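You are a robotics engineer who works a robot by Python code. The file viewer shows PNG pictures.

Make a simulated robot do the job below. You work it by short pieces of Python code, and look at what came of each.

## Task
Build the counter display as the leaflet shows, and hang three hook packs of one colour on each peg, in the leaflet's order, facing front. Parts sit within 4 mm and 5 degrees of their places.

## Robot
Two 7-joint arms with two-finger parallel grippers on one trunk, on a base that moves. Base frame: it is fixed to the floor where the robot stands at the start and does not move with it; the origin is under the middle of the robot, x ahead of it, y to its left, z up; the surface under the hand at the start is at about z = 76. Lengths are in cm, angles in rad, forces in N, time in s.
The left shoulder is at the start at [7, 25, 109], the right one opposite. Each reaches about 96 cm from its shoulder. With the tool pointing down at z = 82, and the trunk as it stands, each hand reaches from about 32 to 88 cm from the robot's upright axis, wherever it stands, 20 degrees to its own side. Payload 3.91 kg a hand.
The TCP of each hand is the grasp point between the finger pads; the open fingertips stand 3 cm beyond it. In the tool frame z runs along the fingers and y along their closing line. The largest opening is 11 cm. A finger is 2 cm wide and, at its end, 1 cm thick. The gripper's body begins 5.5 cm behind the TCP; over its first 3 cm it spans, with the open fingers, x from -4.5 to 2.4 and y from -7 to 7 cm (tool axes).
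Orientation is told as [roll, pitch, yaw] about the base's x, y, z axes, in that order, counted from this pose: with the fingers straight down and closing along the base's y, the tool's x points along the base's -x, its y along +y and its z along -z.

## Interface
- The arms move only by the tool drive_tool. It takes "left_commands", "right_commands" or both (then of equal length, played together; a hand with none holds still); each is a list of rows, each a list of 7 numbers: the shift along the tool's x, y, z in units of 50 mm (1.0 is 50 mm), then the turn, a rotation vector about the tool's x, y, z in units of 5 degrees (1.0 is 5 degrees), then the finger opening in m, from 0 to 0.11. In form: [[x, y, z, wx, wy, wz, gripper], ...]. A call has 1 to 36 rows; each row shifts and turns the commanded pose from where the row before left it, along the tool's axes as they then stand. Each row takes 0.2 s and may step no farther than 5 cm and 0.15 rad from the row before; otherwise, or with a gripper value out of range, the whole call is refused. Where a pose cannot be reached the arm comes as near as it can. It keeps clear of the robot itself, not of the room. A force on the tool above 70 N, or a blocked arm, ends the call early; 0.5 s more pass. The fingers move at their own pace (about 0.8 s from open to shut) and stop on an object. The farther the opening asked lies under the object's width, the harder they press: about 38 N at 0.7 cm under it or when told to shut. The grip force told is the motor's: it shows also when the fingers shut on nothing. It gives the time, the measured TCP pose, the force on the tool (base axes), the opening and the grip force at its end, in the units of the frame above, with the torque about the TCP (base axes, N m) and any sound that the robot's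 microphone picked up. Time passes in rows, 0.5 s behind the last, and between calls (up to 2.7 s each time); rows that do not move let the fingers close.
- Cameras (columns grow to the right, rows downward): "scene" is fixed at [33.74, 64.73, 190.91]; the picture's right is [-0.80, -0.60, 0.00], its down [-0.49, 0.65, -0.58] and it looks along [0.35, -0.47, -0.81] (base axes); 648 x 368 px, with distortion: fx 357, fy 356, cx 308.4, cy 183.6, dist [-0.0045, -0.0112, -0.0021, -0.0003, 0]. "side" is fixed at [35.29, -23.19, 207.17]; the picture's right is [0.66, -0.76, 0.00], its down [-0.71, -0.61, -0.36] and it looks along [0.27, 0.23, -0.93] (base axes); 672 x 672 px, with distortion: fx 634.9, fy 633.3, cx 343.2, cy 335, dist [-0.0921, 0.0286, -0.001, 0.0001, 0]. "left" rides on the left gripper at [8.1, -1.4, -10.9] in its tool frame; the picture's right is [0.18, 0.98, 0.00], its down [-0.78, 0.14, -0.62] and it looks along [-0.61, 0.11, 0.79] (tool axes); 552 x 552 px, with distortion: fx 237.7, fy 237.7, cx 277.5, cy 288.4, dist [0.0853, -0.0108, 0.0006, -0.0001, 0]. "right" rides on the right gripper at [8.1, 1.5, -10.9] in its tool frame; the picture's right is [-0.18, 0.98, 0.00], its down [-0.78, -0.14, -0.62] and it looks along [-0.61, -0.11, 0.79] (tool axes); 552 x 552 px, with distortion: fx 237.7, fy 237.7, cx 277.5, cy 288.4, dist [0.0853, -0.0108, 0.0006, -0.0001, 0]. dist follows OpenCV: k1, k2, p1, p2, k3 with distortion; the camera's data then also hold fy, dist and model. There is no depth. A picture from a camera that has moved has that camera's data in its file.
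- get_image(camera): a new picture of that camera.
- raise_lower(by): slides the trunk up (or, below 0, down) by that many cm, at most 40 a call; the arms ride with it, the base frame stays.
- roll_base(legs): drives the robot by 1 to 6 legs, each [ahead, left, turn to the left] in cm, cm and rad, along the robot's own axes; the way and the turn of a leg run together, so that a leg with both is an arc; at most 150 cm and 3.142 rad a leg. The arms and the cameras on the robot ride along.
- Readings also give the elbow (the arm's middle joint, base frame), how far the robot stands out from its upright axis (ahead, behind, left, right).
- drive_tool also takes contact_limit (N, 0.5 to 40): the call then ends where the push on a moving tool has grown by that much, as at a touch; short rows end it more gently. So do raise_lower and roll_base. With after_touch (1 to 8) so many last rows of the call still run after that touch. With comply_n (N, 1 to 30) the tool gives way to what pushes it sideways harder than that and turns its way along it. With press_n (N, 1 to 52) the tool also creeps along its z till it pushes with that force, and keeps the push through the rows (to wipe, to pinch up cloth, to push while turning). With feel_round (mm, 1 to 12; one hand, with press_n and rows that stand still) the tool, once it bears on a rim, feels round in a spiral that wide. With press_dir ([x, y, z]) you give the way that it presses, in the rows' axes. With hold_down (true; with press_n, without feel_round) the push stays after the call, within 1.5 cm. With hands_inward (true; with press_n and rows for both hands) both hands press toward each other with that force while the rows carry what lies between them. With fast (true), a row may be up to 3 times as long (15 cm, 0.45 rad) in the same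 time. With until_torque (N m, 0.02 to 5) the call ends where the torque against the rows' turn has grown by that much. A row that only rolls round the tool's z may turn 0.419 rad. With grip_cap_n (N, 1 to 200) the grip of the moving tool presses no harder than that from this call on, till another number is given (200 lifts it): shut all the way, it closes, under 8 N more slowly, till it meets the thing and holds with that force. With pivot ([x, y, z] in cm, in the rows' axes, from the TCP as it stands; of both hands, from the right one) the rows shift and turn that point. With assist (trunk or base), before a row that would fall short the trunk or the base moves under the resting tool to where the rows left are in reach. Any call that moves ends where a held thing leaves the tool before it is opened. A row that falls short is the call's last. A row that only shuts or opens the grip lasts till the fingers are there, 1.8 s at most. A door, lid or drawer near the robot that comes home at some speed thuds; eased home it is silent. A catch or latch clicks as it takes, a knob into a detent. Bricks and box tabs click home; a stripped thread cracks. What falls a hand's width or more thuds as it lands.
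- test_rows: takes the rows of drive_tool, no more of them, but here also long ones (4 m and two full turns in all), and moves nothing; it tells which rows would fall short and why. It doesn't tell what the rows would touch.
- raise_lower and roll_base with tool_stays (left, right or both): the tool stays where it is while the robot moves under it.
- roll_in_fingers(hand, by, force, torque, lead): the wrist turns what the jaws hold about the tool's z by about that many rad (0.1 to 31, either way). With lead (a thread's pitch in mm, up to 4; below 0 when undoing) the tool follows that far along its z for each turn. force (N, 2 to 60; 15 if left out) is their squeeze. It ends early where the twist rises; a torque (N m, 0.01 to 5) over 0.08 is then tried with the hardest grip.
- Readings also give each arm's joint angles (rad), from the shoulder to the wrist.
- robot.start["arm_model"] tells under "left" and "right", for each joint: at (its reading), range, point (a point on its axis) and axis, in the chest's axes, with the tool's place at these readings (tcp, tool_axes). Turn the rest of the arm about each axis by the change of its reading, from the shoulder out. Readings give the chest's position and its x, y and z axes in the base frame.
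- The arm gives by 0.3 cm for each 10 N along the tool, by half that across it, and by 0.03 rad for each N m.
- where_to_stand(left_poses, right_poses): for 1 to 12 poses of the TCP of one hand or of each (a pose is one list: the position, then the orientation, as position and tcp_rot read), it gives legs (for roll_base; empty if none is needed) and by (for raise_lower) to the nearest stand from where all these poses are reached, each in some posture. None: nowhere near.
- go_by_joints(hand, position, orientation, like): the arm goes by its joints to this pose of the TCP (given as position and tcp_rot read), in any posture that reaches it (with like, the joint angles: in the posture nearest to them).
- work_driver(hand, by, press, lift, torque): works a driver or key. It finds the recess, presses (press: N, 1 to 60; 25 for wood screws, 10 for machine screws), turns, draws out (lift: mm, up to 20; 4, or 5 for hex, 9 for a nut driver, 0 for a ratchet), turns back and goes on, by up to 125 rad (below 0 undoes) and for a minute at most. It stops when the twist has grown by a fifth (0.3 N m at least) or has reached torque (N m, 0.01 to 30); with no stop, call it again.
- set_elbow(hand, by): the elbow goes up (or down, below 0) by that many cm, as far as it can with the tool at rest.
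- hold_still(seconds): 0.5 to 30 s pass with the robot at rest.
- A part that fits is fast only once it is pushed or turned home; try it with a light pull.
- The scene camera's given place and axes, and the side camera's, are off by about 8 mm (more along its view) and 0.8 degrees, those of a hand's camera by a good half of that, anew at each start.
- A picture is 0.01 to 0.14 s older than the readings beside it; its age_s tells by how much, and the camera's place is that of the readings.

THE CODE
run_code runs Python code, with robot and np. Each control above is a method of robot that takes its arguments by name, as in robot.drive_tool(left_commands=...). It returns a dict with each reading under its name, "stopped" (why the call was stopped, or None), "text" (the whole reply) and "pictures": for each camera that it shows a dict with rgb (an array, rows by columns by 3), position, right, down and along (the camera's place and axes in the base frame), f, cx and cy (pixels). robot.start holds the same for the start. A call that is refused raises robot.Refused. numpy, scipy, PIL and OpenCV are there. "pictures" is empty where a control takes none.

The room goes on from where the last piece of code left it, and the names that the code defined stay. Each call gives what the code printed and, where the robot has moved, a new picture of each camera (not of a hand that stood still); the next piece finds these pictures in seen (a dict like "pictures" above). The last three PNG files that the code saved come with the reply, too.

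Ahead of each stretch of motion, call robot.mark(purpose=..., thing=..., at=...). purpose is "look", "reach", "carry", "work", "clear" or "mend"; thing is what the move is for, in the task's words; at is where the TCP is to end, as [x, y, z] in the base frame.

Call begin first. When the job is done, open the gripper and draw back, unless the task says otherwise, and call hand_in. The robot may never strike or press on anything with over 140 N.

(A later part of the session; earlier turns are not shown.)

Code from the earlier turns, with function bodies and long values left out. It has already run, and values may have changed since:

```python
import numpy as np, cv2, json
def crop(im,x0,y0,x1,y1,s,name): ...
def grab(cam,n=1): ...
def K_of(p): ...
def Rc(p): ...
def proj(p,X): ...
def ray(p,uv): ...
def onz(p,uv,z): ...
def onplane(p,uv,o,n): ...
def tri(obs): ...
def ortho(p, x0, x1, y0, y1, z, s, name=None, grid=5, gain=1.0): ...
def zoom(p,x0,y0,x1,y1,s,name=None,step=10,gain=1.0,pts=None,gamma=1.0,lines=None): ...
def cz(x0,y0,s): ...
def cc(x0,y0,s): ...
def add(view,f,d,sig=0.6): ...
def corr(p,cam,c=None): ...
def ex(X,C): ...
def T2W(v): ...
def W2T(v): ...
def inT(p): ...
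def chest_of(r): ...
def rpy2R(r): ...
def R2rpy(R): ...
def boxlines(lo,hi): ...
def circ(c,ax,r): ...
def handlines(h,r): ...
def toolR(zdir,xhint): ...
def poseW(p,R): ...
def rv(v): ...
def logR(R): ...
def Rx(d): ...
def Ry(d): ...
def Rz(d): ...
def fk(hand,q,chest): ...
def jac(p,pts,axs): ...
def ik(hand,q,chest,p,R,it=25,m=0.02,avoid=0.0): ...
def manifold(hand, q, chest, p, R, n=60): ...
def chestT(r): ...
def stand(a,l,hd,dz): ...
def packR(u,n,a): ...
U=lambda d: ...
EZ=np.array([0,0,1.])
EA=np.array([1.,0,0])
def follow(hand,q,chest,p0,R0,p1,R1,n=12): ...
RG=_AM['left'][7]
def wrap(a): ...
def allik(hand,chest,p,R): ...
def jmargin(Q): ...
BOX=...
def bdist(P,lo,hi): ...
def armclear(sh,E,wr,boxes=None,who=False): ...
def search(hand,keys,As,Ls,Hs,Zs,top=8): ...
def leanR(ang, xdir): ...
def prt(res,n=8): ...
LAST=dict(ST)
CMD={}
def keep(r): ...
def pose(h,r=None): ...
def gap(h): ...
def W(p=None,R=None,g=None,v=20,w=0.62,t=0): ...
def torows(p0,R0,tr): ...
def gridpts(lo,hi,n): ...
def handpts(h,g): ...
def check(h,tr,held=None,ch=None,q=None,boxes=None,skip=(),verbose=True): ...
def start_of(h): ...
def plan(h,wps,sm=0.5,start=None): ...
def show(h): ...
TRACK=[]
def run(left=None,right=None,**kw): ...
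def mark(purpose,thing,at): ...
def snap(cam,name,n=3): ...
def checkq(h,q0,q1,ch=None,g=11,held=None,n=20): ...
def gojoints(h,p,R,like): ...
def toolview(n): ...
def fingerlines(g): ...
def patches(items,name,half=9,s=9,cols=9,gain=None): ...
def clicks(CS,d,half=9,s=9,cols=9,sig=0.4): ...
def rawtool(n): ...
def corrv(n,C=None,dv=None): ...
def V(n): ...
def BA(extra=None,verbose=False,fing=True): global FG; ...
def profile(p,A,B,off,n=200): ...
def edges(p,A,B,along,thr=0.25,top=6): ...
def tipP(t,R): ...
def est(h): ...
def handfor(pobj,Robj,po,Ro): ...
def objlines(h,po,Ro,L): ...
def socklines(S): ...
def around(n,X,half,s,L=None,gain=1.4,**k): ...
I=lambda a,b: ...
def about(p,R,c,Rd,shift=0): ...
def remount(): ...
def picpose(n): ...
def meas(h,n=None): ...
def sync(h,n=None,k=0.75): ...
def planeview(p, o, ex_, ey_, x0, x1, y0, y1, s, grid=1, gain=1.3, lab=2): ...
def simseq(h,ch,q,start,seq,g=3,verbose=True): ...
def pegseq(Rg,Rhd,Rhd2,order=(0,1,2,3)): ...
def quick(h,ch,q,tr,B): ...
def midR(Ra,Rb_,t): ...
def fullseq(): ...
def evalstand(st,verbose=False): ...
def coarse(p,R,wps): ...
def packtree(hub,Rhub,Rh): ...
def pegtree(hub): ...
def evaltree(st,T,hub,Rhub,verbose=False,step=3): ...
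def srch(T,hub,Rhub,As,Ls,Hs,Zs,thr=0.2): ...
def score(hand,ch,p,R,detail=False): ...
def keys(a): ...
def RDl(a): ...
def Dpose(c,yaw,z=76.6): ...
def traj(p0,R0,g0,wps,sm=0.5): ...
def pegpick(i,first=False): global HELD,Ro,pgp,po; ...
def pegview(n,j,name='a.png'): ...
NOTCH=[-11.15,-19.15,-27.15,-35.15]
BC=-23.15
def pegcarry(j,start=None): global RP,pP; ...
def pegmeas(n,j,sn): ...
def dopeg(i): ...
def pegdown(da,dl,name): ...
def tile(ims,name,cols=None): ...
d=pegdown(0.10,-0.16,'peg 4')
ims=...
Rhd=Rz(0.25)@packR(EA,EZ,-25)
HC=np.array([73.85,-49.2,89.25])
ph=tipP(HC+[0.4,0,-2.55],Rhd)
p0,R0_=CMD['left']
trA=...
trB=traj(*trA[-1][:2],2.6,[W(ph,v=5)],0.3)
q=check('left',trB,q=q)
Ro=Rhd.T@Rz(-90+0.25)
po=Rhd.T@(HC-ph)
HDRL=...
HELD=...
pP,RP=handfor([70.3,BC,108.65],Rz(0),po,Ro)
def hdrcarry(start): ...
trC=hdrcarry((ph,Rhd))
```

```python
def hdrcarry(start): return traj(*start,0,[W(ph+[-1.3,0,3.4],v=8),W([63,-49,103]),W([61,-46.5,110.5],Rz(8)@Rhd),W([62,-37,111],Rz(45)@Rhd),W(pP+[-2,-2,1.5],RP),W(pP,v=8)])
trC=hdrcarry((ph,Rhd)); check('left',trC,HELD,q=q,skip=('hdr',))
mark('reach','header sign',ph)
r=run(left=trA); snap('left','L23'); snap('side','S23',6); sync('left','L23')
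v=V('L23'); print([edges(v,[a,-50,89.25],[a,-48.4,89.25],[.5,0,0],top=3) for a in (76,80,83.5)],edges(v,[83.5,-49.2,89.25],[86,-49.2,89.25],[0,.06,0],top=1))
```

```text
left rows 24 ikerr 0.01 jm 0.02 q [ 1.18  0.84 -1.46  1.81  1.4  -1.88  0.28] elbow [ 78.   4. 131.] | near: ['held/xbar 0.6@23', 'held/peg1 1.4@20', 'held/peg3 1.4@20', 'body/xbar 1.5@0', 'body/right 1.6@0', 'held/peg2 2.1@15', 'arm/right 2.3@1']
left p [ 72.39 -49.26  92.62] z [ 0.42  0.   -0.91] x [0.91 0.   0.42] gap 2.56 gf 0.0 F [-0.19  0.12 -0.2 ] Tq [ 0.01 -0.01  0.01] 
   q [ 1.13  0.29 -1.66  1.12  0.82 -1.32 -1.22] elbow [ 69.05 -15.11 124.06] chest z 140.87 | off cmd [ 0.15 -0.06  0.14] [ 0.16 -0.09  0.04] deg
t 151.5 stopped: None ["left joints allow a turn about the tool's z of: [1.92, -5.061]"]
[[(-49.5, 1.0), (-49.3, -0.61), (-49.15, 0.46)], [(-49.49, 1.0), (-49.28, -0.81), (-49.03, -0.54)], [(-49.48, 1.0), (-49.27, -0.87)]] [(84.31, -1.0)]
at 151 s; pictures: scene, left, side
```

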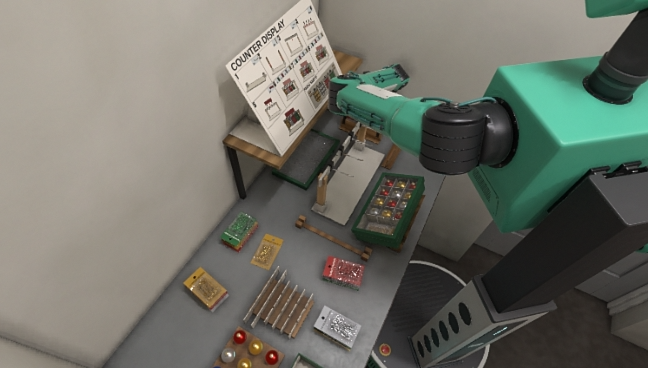

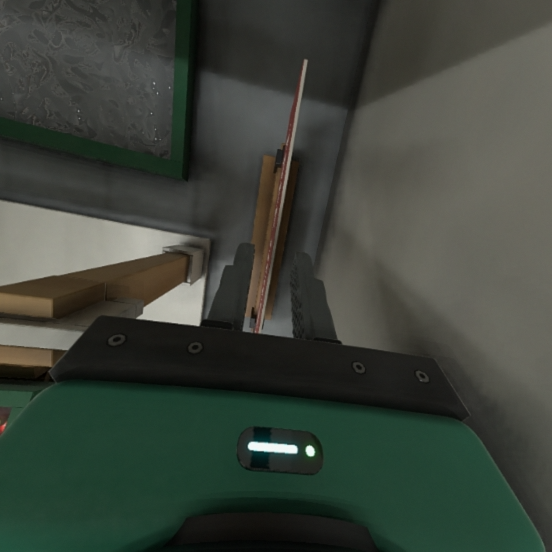

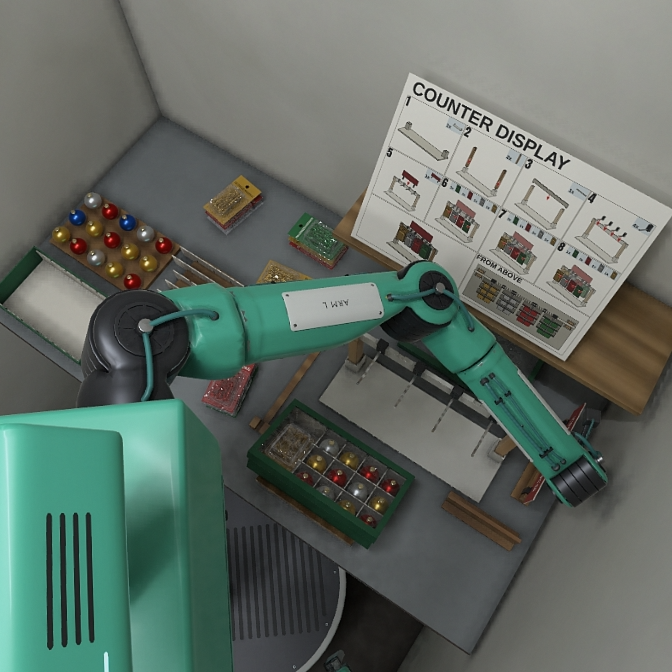

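```python
print(edges(v,[83.5,-49.39,89.25],[86,-49.39,89.25],[0,.04,0],top=1))
Rhd=Rz(0.1)@packR(EA,EZ,-25); HC=np.array([73.83,-49.35,89.25]); ph=tipP(HC+[0.4,0,-2.55],Rhd)
mark('reach','header sign',ph)
r=run(left=plan('left',[W(ph,Rhd,v=5)],0.3)+[(ph,Rhd,0)]*3); snap('left','L24'); pe,Re=meas('left','L24'); v=V('L24')
e=edges(v,[83.5,pe[1],89.25],[86,pe[1],89.25],[0,.04,0],top=1); print(e,[edges(v,[a,-50,89.25],[a,-48.4,89.25],[.5,0,0],top=2) for a in (76,80,83.5)],pe)
Ro=Rhd.T@Rz(-90+0.1); po=Rhd.T@(HC-(pe+ph)/2); po[1]=0
pP,RP=handfor([70.3,BC,108.65],Rz(0),po,Ro)
trC=hdrcarry(CMD['left']); check('left',trC,HELD,skip=('hdr',)); print(robot.test_rows(left_commands=torows(*CMD['left'],trC))['text'])
q=np.array(LAST['left_joint angles']); o=[]
for p,R,g in trC:
    q,e,pts=ik('left',q,chestT(LAST),p,R,avoid=.15); o.append((round(q[5],2),*np.round(pts[3]).astype(int).tolist()))
print([tuple(map(float,x)) for x in o[::2]])
```

```text
[(84.79, -1.0)]
left p [ 73.03 -49.34  89.24] z [ 0.43  0.   -0.9 ] x [ 0.9  -0.    0.43] gap 0.09 gf 38.1 F [ 0.81 -0.   -0.3 ] Tq [ 0.03 -0.04  0.01] 
   q [ 1.08  0.26 -1.67  1.02  0.8  -1.25 -1.25] elbow [ 67.83 -15.47 122.17] chest z 140.87 | off cmd [ 0.    0.01 -0.04] [ 0.05 -0.21 -0.09] deg
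t 153.6 stopped: None ["left joints allow a turn about the tool's z of: [1.92, -5.061]"]
[(84.63, -1.0)] [[(-49.41, 1.0), (-49.21, -0.82)], [(-49.4, 1.0), (-49.2, -0.89)], [(-49.39, 1.0), (-49.19, -0.91)]] [ 72.96 -49.32  89.22]
left rows 24 ikerr 0.01 jm 0.02 q [ 1.18  0.85 -1.45  1.81  1.4  -1.88  0.28] elbow [ 78.   4. 131.] | near: ['held/xbar 0.6@23', 'held/peg1 1.4@20', 'held/peg3 1.4@20', 'body/right 1.4@0', 'body/xbar 1.7@0', 'held/peg2 2.0@15', 'arm/right 2.1@1']
every row is in reach
[(-1.25, 68.0, -16.0, 122.0), (-1.31, 69.0, -16.0, 124.0), (-1.45, 70.0, -15.0, 125.0), (-1.61, 71.0, -16.0, 128.0), (-1.79, 72.0, -16.0, 130.0), (-1.9, 73.0, -14.0, 129.0), (-1.97, 73.0, -12.0, 129.0), (-1.98, 75.0, -9.0, 129.0), (-1.98, 76.0, -6.0, 129.0), (-1.96, 77.0, -2.0, 130.0), (-1.92, 78.0, 2.0, 130.0), (-1.89, 78.0, 4.0, 130.0)]
at 154 s; pictures: scene, left, side
```

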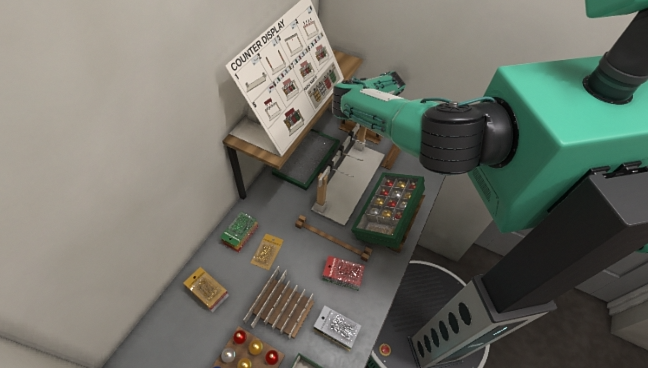

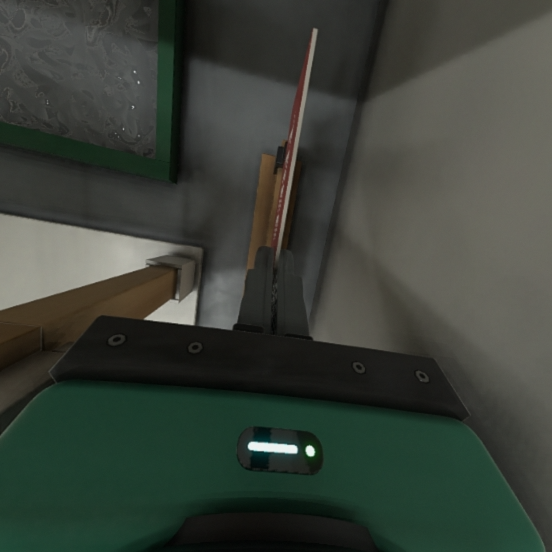

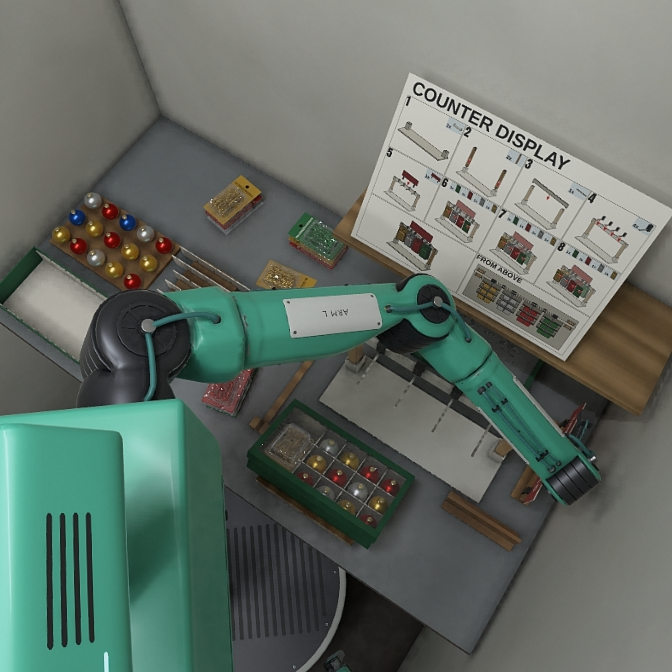

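```python
mark('carry','header sign',pP)
r=run(left=trC); snap('left','L25'); snap('side','S25',8); snap('scene','C25',6); sync('left','L25')
L=objlines('left',po,Ro,HDRL)+[np.linspace([70.27+s*.4,-13,97.4],[70.27+s*.4,-33,97.4],9) for s in(-1,1)]+[np.linspace([69.87,BC+s*8+t*.78,97.4],[70.67,BC+s*8+t*.78,97.4],2) for s in(-1,1) for t in(-1,1)]
A=[70.3,BC+8,98.5]; B=[70.3,BC-8,98.5]
tile([around('L25',A,24,9,gamma=.8),around('L25',B,24,9,gamma=.8),around('S25',A,18,12),around('S25',B,18,12),around('L25',A,24,9,L,gamma=.8),around('L25',B,24,9,L,gamma=.8),around('S25',A,18,12,L),around('S25',B,18,12,L)],'a.png',4)
```

```text
left p [ 70.16 -23.9  108.51] z [ 0.    0.42 -0.91] x [0.01 0.91 0.42] gap 0.09 gf 38.5 F [ 0.43 -0.56  0.  ] Tq [ 0.01 -0.    0.04] 
   q [ 1.41  0.85 -1.75  1.82  1.51 -1.71  0.3 ] elbow [ 79.11   2.54 135.96] chest z 141.11 | off cmd [-0.14  0.09 -0.14] [-0.13  0.1  -0.3 ] deg
t 159.6 stopped: None ["left joints allow a turn about the tool's z of: [3.316, -2.618]"]
at 160 s; pictures: scene, left, side, a.png
```

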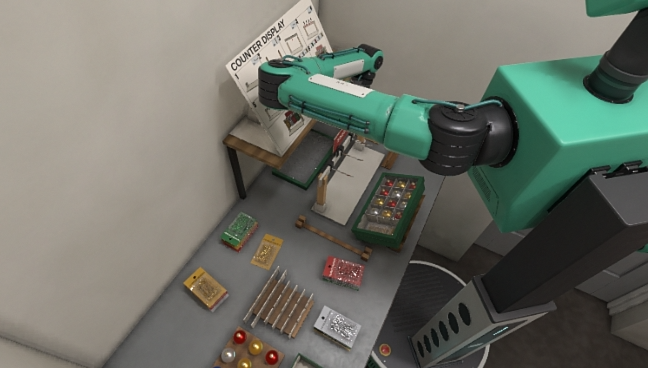

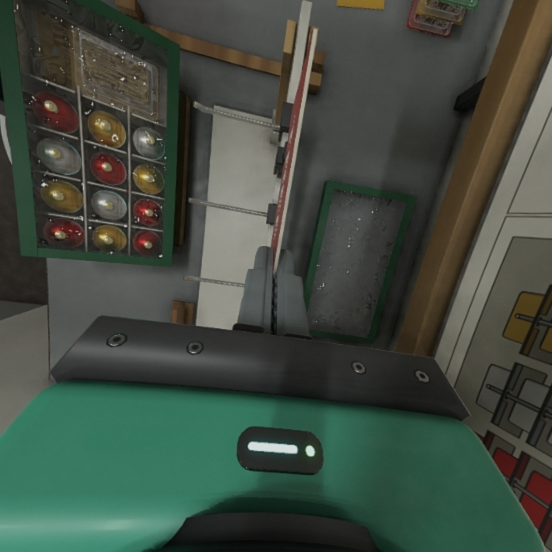

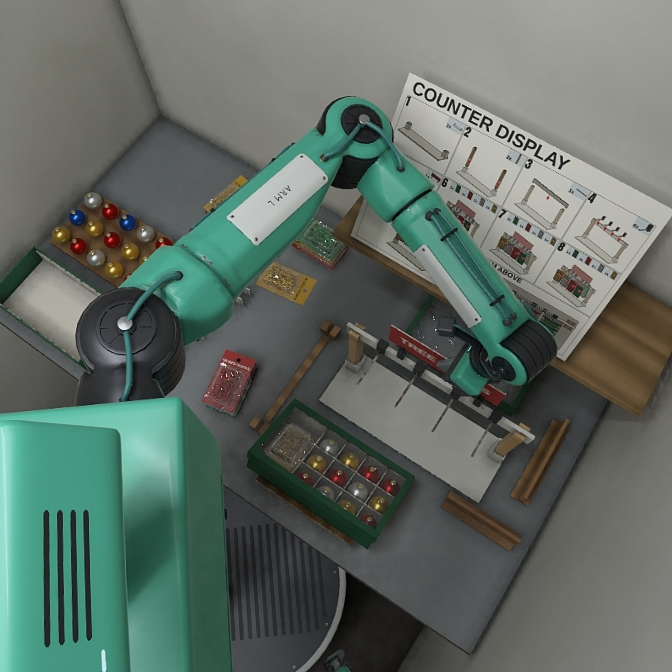

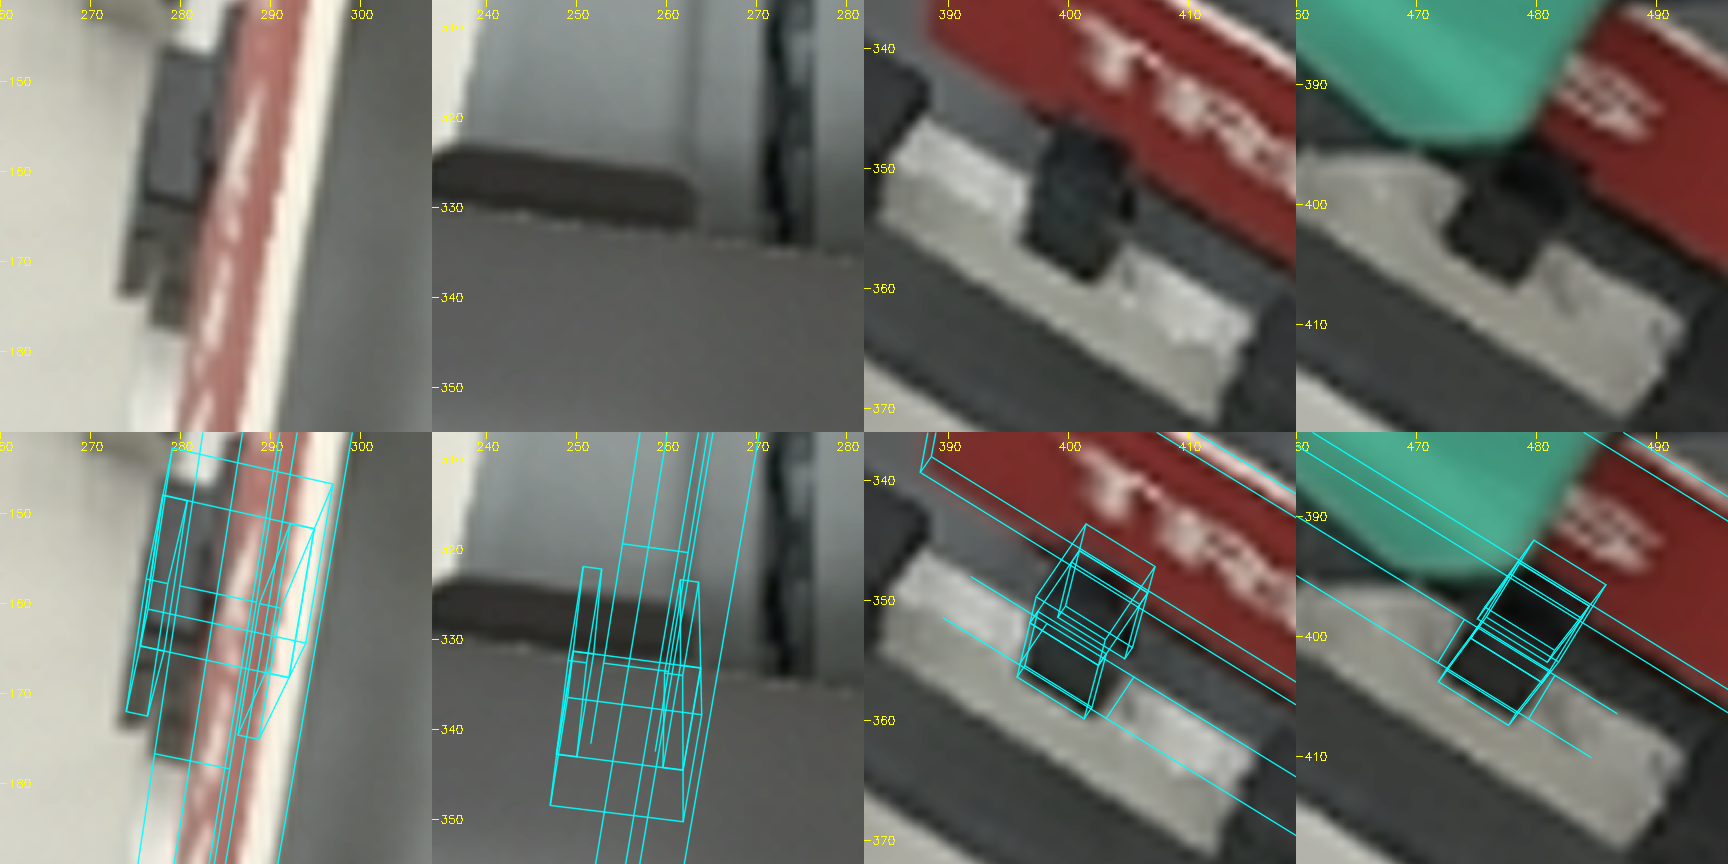

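```python
v=V('L25'); S=V('S25'); p,R=picpose('L25'); top=R@po+p; print('model top',top,np.degrees(logR(R@Ro)))
zb=top[2]-10.6
print('plate front',edges(v,[69.0,BC+7.7,zb],[69.75,BC+7.7,zb],[0,.15,0],top=1),'plate right end',edges(v,[69.55,BC+6.6,zb],[69.55,BC+7.9,zb],[.03,0,0],top=1))
print('bar front top',[edges(v,[69.3,l,97.4],[70.2,l,97.4],[0,.25,0],top=2) for l in (-4,-8.5,-13,-17,-21)])
print('notch right rim',edges(v,[70.05,BC+6.3,97.4],[70.05,BC+7.6,97.4],[.08,0,0],top=2))
print('sign top',[edges(v,[69.6,l,top[2]],[70.8,l,top[2]],[0,.4,0],top=2) for l in (-13,-16,-19,-21.5)],'left end',edges(v,[70.2,-13,top[2]],[70.2,-11,top[2]],[.04,0,0],top=1))
for s in (1,-1):
    print('S clip l',edges(S,[69.5,BC+s*8-1.3,zb+.7],[69.5,BC+s*8+1.3,zb+.7],[0,0,.3],top=2),'bottom a',edges(S,[68.9,BC+s*8,zb],[70,BC+s*8,zb],[0,.3,0],top=1),'bar bottom a',edges(S,[69.2,BC+s*8,94.2],[70.2,BC+s*8,94.2],[0,1,0],top=1))
print('S sign top',[edges(S,[69.5,l,top[2]],[71.2,l,top[2]],[0,.6,0],top=2) for l in (-13.5,-17,-32.5)])
```

```text
model top [ 70.17 -23.13 108.51] [-0.26  0.23 -0.34]
plate front [(69.45, -1.0)] plate right end [(-15.87, -1.0)]
bar front top [[(69.72, 0.96), (69.74, 1.0)], [(69.68, 1.0), (69.7, 1.0)], [(69.69, 1.0), (69.71, 0.99)], [(69.78, 0.45), (70.19, -1.0)], [(70.19, -1.0)]]
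notch right rim [(-16.0, -1.0)]
sign top [[(69.92, -1.0), (70.15, 0.89)], [(70.14, 0.86), (70.33, -1.0)], [(70.13, 0.96), (70.32, -1.0)], [(70.12, 1.0), (70.31, -1.0)]] left end [(-11.36, -1.0)]
S clip l [(-15.94, -0.96), (-14.53, 1.0)] bottom a [(69.54, -1.0)] bar bottom a [(69.91, 1.0)]
S clip l [(-31.75, -1.0), (-30.38, 0.7)] bottom a [(69.51, -1.0)] bar bottom a [(69.95, 1.0)]
S sign top [[(70.16, 1.0), (70.4, -0.91)], [(70.15, 1.0), (70.4, -0.95)], [(70.16, 1.0), (70.39, -0.76)]]
at 160 s; pictures: none, as the robot has not moved
```

```python
p1,R1_=about(*CMD['left'],[70.15,BC,98],Rz(0.15)@Ry(-0.25),np.array([0.10,0.03,0]))
mark('carry','header sign',p1-[0,0,3.35])
r=run(left=plan('left',[W(p1-[0,0,0.3],R1_,t=0.4),W(p1-[0,0,4.0],v=2.5)],sm=0.3),contact_limit=9)
snap('left','L26'); snap('side','S26',8); print('went down',p1[2]-meas('left','L26')[0][2]); sync('left','L26')
tile([around('L26',A,24,9,gamma=.8),around('S26',A,18,12),around('S26',B,18,12)],'a.png')
```

```text
left p [ 70.33 -23.88 105.57] z [ 0.    0.43 -0.9 ] x [-0.    0.9   0.43] gap 0.09 gf 37.9 F [0.38 0.66 0.4 ] Tq [ 0.1   0.02 -0.03] 
   q [ 1.37  0.83 -1.79  1.78  1.48 -1.67  0.3 ] elbow [ 79.26   1.94 135.07] chest z 141.1 
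t 162.1 stopped: stopped in row 10 (left hand): the force on the tool changed by as much as was asked; the commanded pose now lies on the row's line, as far along as the tool got ["left joints allow a turn about the tool's z of: [3.316, -2.618]", "stopped in row 10 (left hand): the force on the tool changed by as much as was asked; the commanded pose now lies on the row's line, as far along as the tool got"]
went down 3.0102209901934174
at 162 s; pictures: scene, left, side, a.png
```

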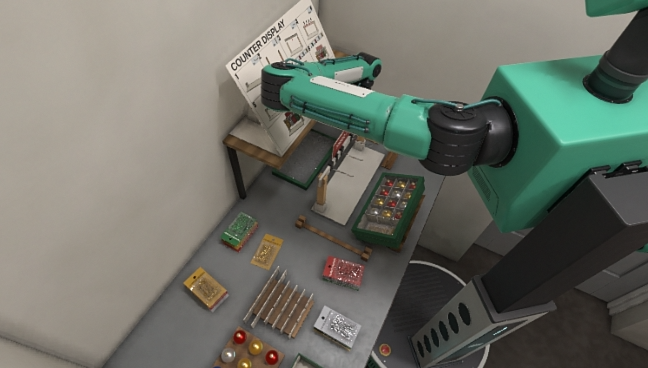

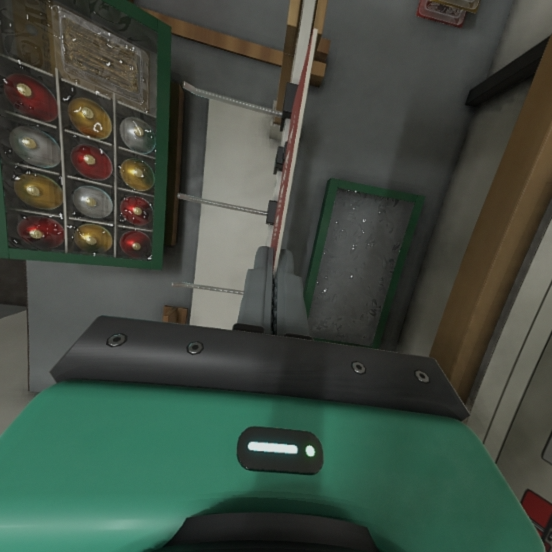

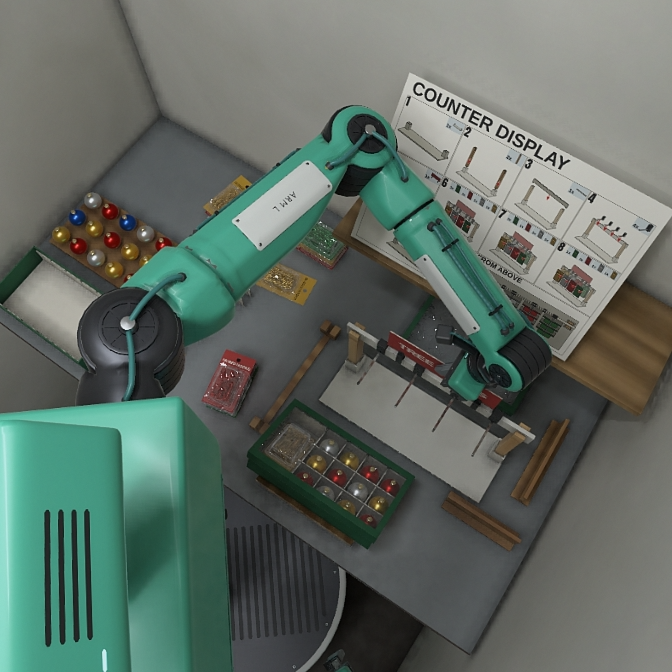

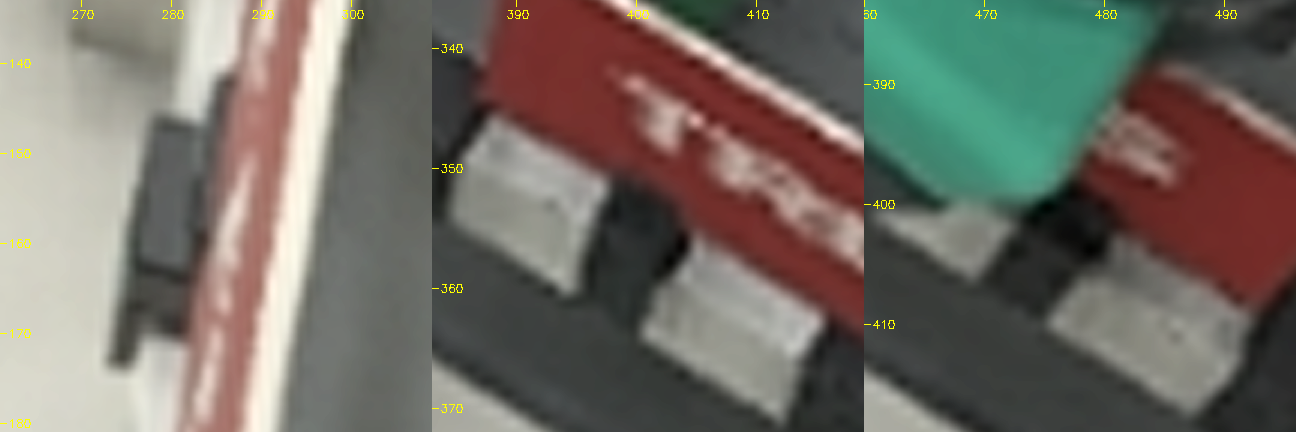

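```python
v=V('L26'); S=V('S26'); p,R=picpose('L26'); top=R@po+p; print('model top',top,np.degrees(logR(R@Ro))); zb=top[2]-10.6
for s in (1,-1): print('S clip l',[edges(S,[69.6,BC+s*8-1.3,z],[69.6,BC+s*8+1.3,z],[0,0,.25],top=2) for z in (95.6,96.6)])
print('S pegs l',[edges(S,[69.6,l-1.4,95.8],[69.6,l+1.4,95.8],[0,0,.3],top=2) for l in NOTCH])
print('hand: block top',edges(v,[69.8,BC+6.6,zb+3.6],[69.8,BC+9.2,zb+3.6],[.08,0,0],top=4,thr=.08),'rim',edges(v,[70.05,BC+6.3,97.4],[70.05,BC+7.6,97.4],[.08,0,0],top=2))
S_=V('Sp3'); print('notch before',edges(S_,[70.3,-17,97.4],[70.3,-13,97.4],[.15,0,0],top=4,thr=.2))
print('rack heights',edges(V('L6'),[74+4,-48.95,80],[74+4,-48.95,82],[.8,0,0],top=2), edges(V('L5'),[74+4,-48.95,80],[74+4,-48.95,82],[.8,0,0],top=2))
print('S sign top',[edges(S,[69.5,l,105.5],[71.2,l,105.5],[0,.6,0],top=2) for l in (-13.5,-32.8)])
```

```text
model top [ 70.36 -23.   105.51] [ 0.21 -0.18  0.09]
S clip l [[(-15.71, -1.0), (-14.5, 0.95)], [(-14.48, 0.99), (-14.44, 1.0)]]
S clip l [[(-31.65, -1.0), (-30.44, 0.91)], [(-31.61, -0.99), (-30.44, 1.0)]]
S pegs l [[(-12.18, -0.84), (-10.35, 1.0)], [(-20.09, -0.99), (-18.3, 1.0)], [(-27.33, 0.28), (-26.24, 1.0)], [(-36.08, -1.0), (-34.24, 1.0)]]
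hand: block top [(-16.43, -0.75), (-16.36, -0.49), (-15.58, 0.47), (-14.48, 1.0)] rim [(-15.89, -1.0), (-15.85, -0.95)]
notch before [(-15.84, -0.59), (-14.62, -0.55), (-14.34, 1.0), (-13.05, -0.24)]
rack heights [(80.96, 1.0), (81.15, -0.42)] [(80.91, 1.0), (81.31, -0.43)]
S sign top [[(70.26, 1.0), (70.28, 0.99)], [(70.34, 1.0), (70.59, -0.91)]]
at 162 s; pictures: none, as the robot has not moved
```

```python
p1=CMD['left'][0]+[0,-0.11,0.03]
mark('mend','header sign',p1-[0,0,0.4])
r=run(left=plan('left',[W(p1,t=0.3),W(p1-[0,0,1.0],v=1.2)],sm=0.2),contact_limit=10)
snap('left','L27'); snap('side','S27',8); print('went down',p1[2]-meas('left','L27')[0][2],meas('left','L27')[0]); sync('left','L27')
print('S sign top',[edges(V('S27'),[69.5,l,105.5],[71.2,l,105.5],[0,.6,0],top=2) for l in (-13.5,-32.8)])
tile([around('L26',A,24,9,gamma=.8),around('L27',A,24,9,gamma=.8),around('S27',A,18,12),around('S27',B,18,12)],'a.png')
```

```text
left p [ 70.36 -23.91 105.55] z [ 0.    0.42 -0.91] x [-0.    0.91  0.42] gap 0.09 gf 38.2 F [-0.45  0.46 -0.1 ] Tq [ 0.03  0.03 -0.02] 
   q [ 1.37  0.83 -1.78  1.78  1.48 -1.67  0.3 ] elbow [ 78.88   2.13 135.  ] chest z 141.14 
t 163.8 stopped: stopped in row 6 (left hand): the force on the tool changed by as much as was asked; the commanded pose now lies on the row's line, as far along as the tool got ["left joints allow a turn about the tool's z of: [3.142, -2.618]", "stopped in row 6 (left hand): the force on the tool changed by as much as was asked; the commanded pose now lies on the row's line, as far along as the tool got"]
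went down 0.0790393392660036 [ 70.3  -23.95 105.49]
S sign top [[(70.15, 0.99), (70.17, 1.0)], [(70.28, 1.0), (70.53, -0.9)]]
at 164 s; pictures: scene, side, a.png
```

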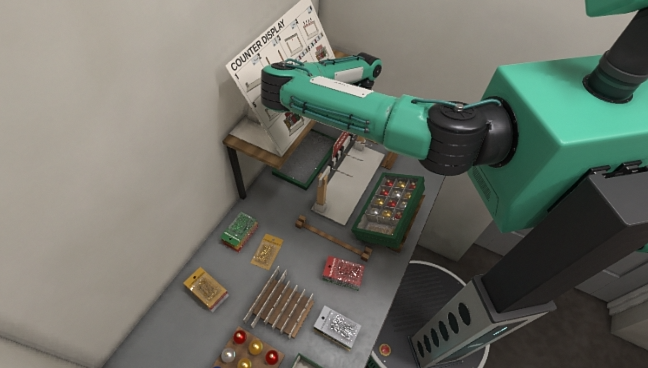

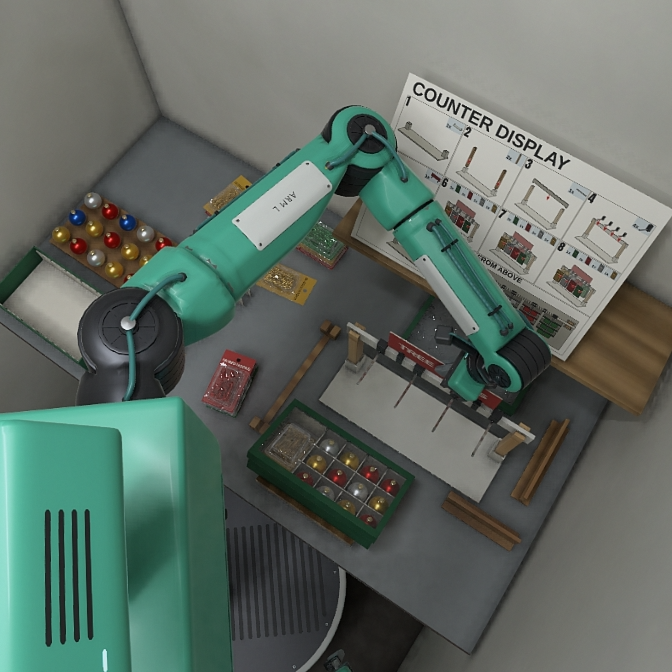

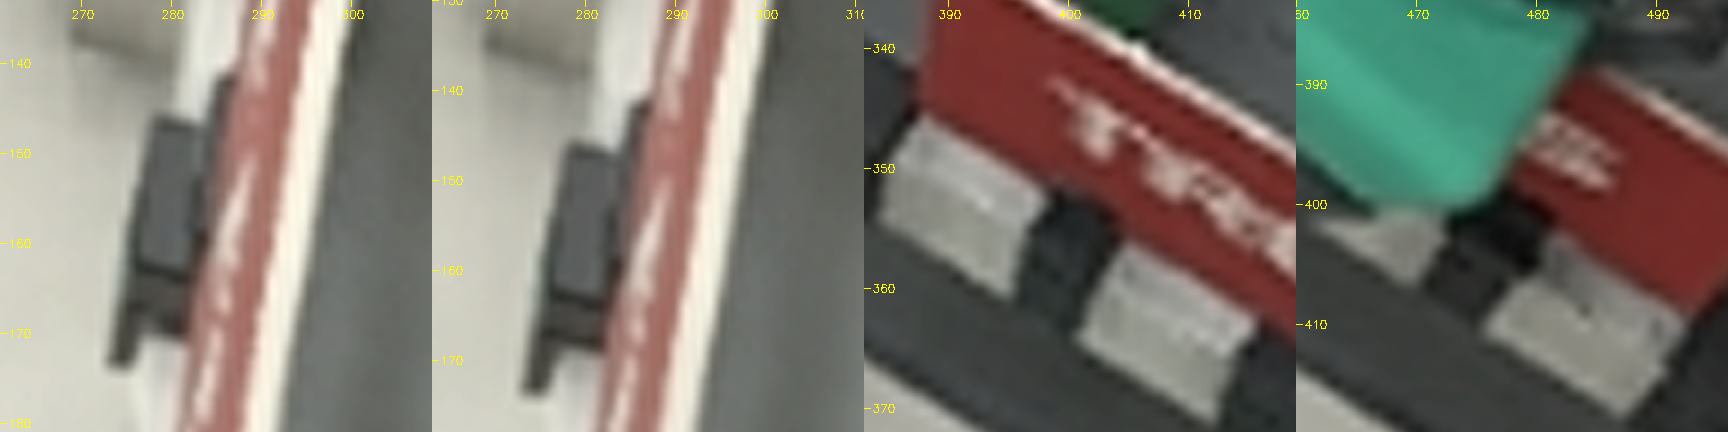

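```python
def ik2(hand,q,chest,p,R,par,it=8):
    rg=RG; q=np.array(q,float); m0,gain,pw=par; m=0.01
    for k in range(it):
        pp,RR,pts,axs=fk(hand,q,chest); e=np.concatenate([(p-pp)/30,logR(R@RR.T)])
        if np.abs(e).max()<3e-4 and k>0: break
        J=jac(pp,pts,axs); e=e*min(1,0.4/np.linalg.norm(e)); free=np.ones(7,bool)
        for _ in range(3):
            Jf=J*free; Ji=Jf.T@np.linalg.inv(Jf@Jf.T+1e-4*np.eye(6)); dq=Ji@e
            if k==0:
                g=(np.maximum(0,1-(q-rg[:,0])/m0)**pw-np.maximum(0,1-(rg[:,1]-q)/m0)**pw); dq+=(np.eye(7)-Ji@Jf)@(g*free)*gain
            bad=free&(((dq<0)&(q<=rg[:,0]+m+1e-6))|((dq>0)&(q>=rg[:,1]-m-1e-6)))
            if not bad.any(): break
            free&=~bad
        q=np.clip(q+dq,rg[:,0]+m,rg[:,1]-m)
    pp,RR,pts,axs=fk(hand,q,chest)
    return q,np.linalg.norm(p-pp)+30*np.linalg.norm(logR(R@RR.T)),pts
TK=[t for t in TRACK if len(t[2])>12]
def trackerr(par):
    o=[]
    for h,b,t,a in TK:
        q=np.array(b[h+'_joint angles']); ch=chestT(b)
        for p,R,g in t: q,e,pts=ik2(h,q,ch,p,R,par)
        o.append(np.linalg.norm(pts[3]-W2T(a[h+'_elbow'])))
    return np.array(o)
for par in [(0.35,0,1),(0.35,0.05,1),(0.3,0.15,1),(0.3,0.3,1),(0.3,0.5,2),(0.4,0.15,1),(0.4,0.3,2),(0.25,0.4,1),(0.5,0.15,2)]:
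    e=trackerr(par); print(par,'rms %.2f'%np.sqrt((e**2).mean()),np.round(e,1))
tile([around(n,[61.8,NOTCH[j],96],11,10,gain=1.2,step=5) for n,j in (('Lp1',0),('L26',0),('L25',0),('S27',0),('Lp2',1),('L26',1),('L25',1),('S27',1),('Lp3',2),('Lx',2),('L26',2),('S27',2),('S27',3),('C25',3),('C25',0))],'a.png',8)
```

```text
(0.35, 0, 1) rms 2.18 [3.1 0.7 1.3 0.5 1.8 3.7 0.1 1.  0.1 0.4 0.2 0.4 0.5 0.2 0.5 0.6 0.6 0.3 7.7]
(0.35, 0.05, 1) rms 1.70 [1.7 0.7 1.3 0.5 2.1 2.4 0.1 1.  0.1 0.4 0.2 0.4 0.5 0.2 0.5 0.6 0.6 0.3 6.1]
(0.3, 0.15, 1) rms 0.95 [0.9 0.7 1.3 0.5 2.2 1.4 0.1 1.  0.1 0.4 0.2 0.4 0.5 0.2 0.5 0.6 0.6 0.3 2.2]
(0.3, 0.3, 1) rms 0.94 [2.1 0.7 1.3 0.5 2.5 0.7 0.1 1.  0.1 0.4 0.2 0.4 0.5 0.2 0.5 0.6 0.6 0.3 0.6]
(0.3, 0.5, 2) rms 0.84 [1.8 0.7 1.3 0.5 2.  0.8 0.1 1.  0.1 0.4 0.2 0.4 0.5 0.2 0.5 0.6 0.6 0.3 0.5]
(0.4, 0.15, 1) rms 1.03 [1.3 0.7 1.4 0.5 3.3 0.8 0.2 1.  0.1 0.4 0.2 0.4 0.5 0.2 0.5 0.6 0.6 0.3 1. ]
(0.4, 0.3, 2) rms 0.93 [1.9 0.7 1.3 0.5 2.7 0.7 0.1 1.  0.1 0.4 0.2 0.4 0.5 0.2 0.5 0.6 0.6 0.3 0.1]
(0.25, 0.4, 1) rms 0.84 [1.9 0.7 1.3 0.5 2.  0.8 0.1 1.  0.1 0.4 0.2 0.4 0.5 0.2 0.5 0.6 0.6 0.3 0.2]
(0.5, 0.15, 2) rms 1.05 [0.9 0.7 1.3 0.5 3.  1.  0.4 1.  0.1 0.4 0.2 0.4 0.5 0.2 0.5 0.6 0.6 0.4 2.2]
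at 164 s; pictures: a.png
```

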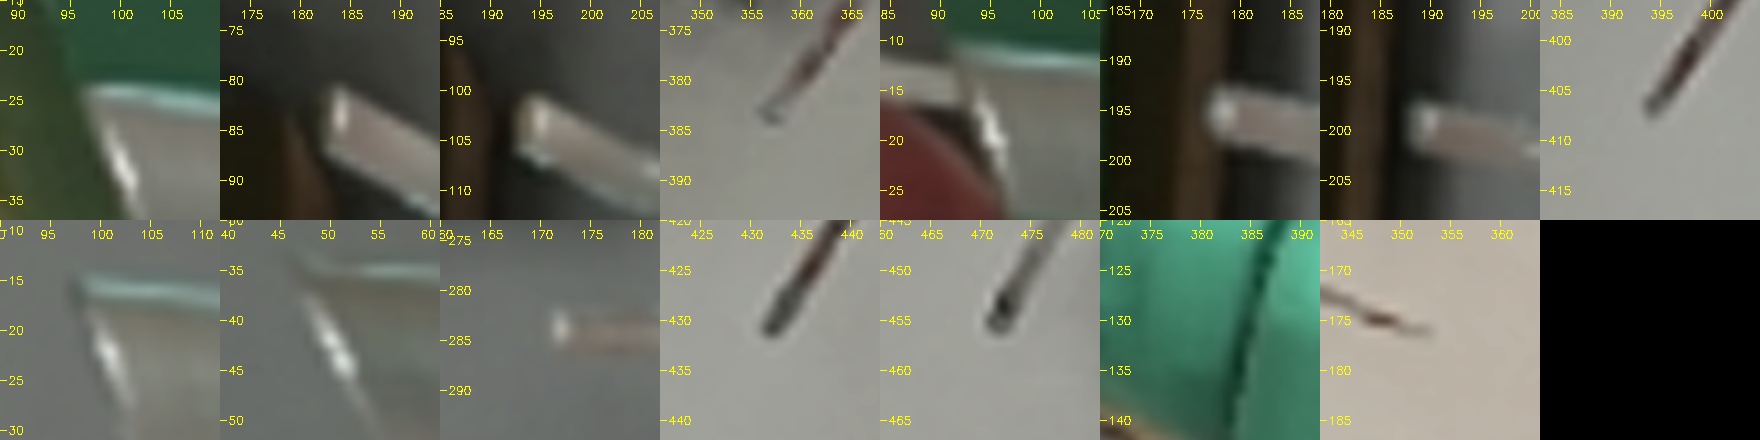

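```python
PAR=(0.3,0.5,2)
def ik(hand,q,chest,p,R,it=25,m=0.02,avoid=0.0): return ik2(hand,q,chest,p,R,PAR if avoid else (0.3,0,1),it)
for o in ([('Lp1',(99.5,29.5)),('L26',(183.3,84.3)),('L25',(194.2,104)),('S27',(357,383.3))],[('Lp2',(94.8,18.5)),('L26',(178.2,195.5)),('L25',(189.3,198.3)),('S27',(394,407.6))],[('Lp3',(100.3,22)),('Lx',(50,42)),('L26',(172,283.8)),('S27',(432,431.2))]):
    print(tri([(V(n),u) for n,u in o]))
print(onz(V('S27'),(471.7,455.5),96))
tile([planeview(V(n),[0,-27.13,0],EA,EZ,60.5,72,93.5,99,75,grid=.5,gain=1.3,lab=1) for n in ('Lx','Lp3')],'a.png')
```

```text
(array([ 61.78, -11.25,  96.01]), [array([0.3, 0.7]), array([-0.8, -0.2]), array([ 1.2, -1. ]), array([0.2, 0.5])])
(array([ 61.74, -19.2 ,  95.91]), [array([ 0.2, -0.5]), array([-1.2, -0.3]), array([0.8, 0.3]), array([ 0., -0.])])
(array([ 61.81, -27.16,  96.03]), [array([ 1.2, -1.7]), array([-0.3, -0.5]), array([-1. ,  0.4]), array([ 0.2, -0.1])])
[ 61.91 -35.23  96.  ]
at 164 s; pictures: a.png
```

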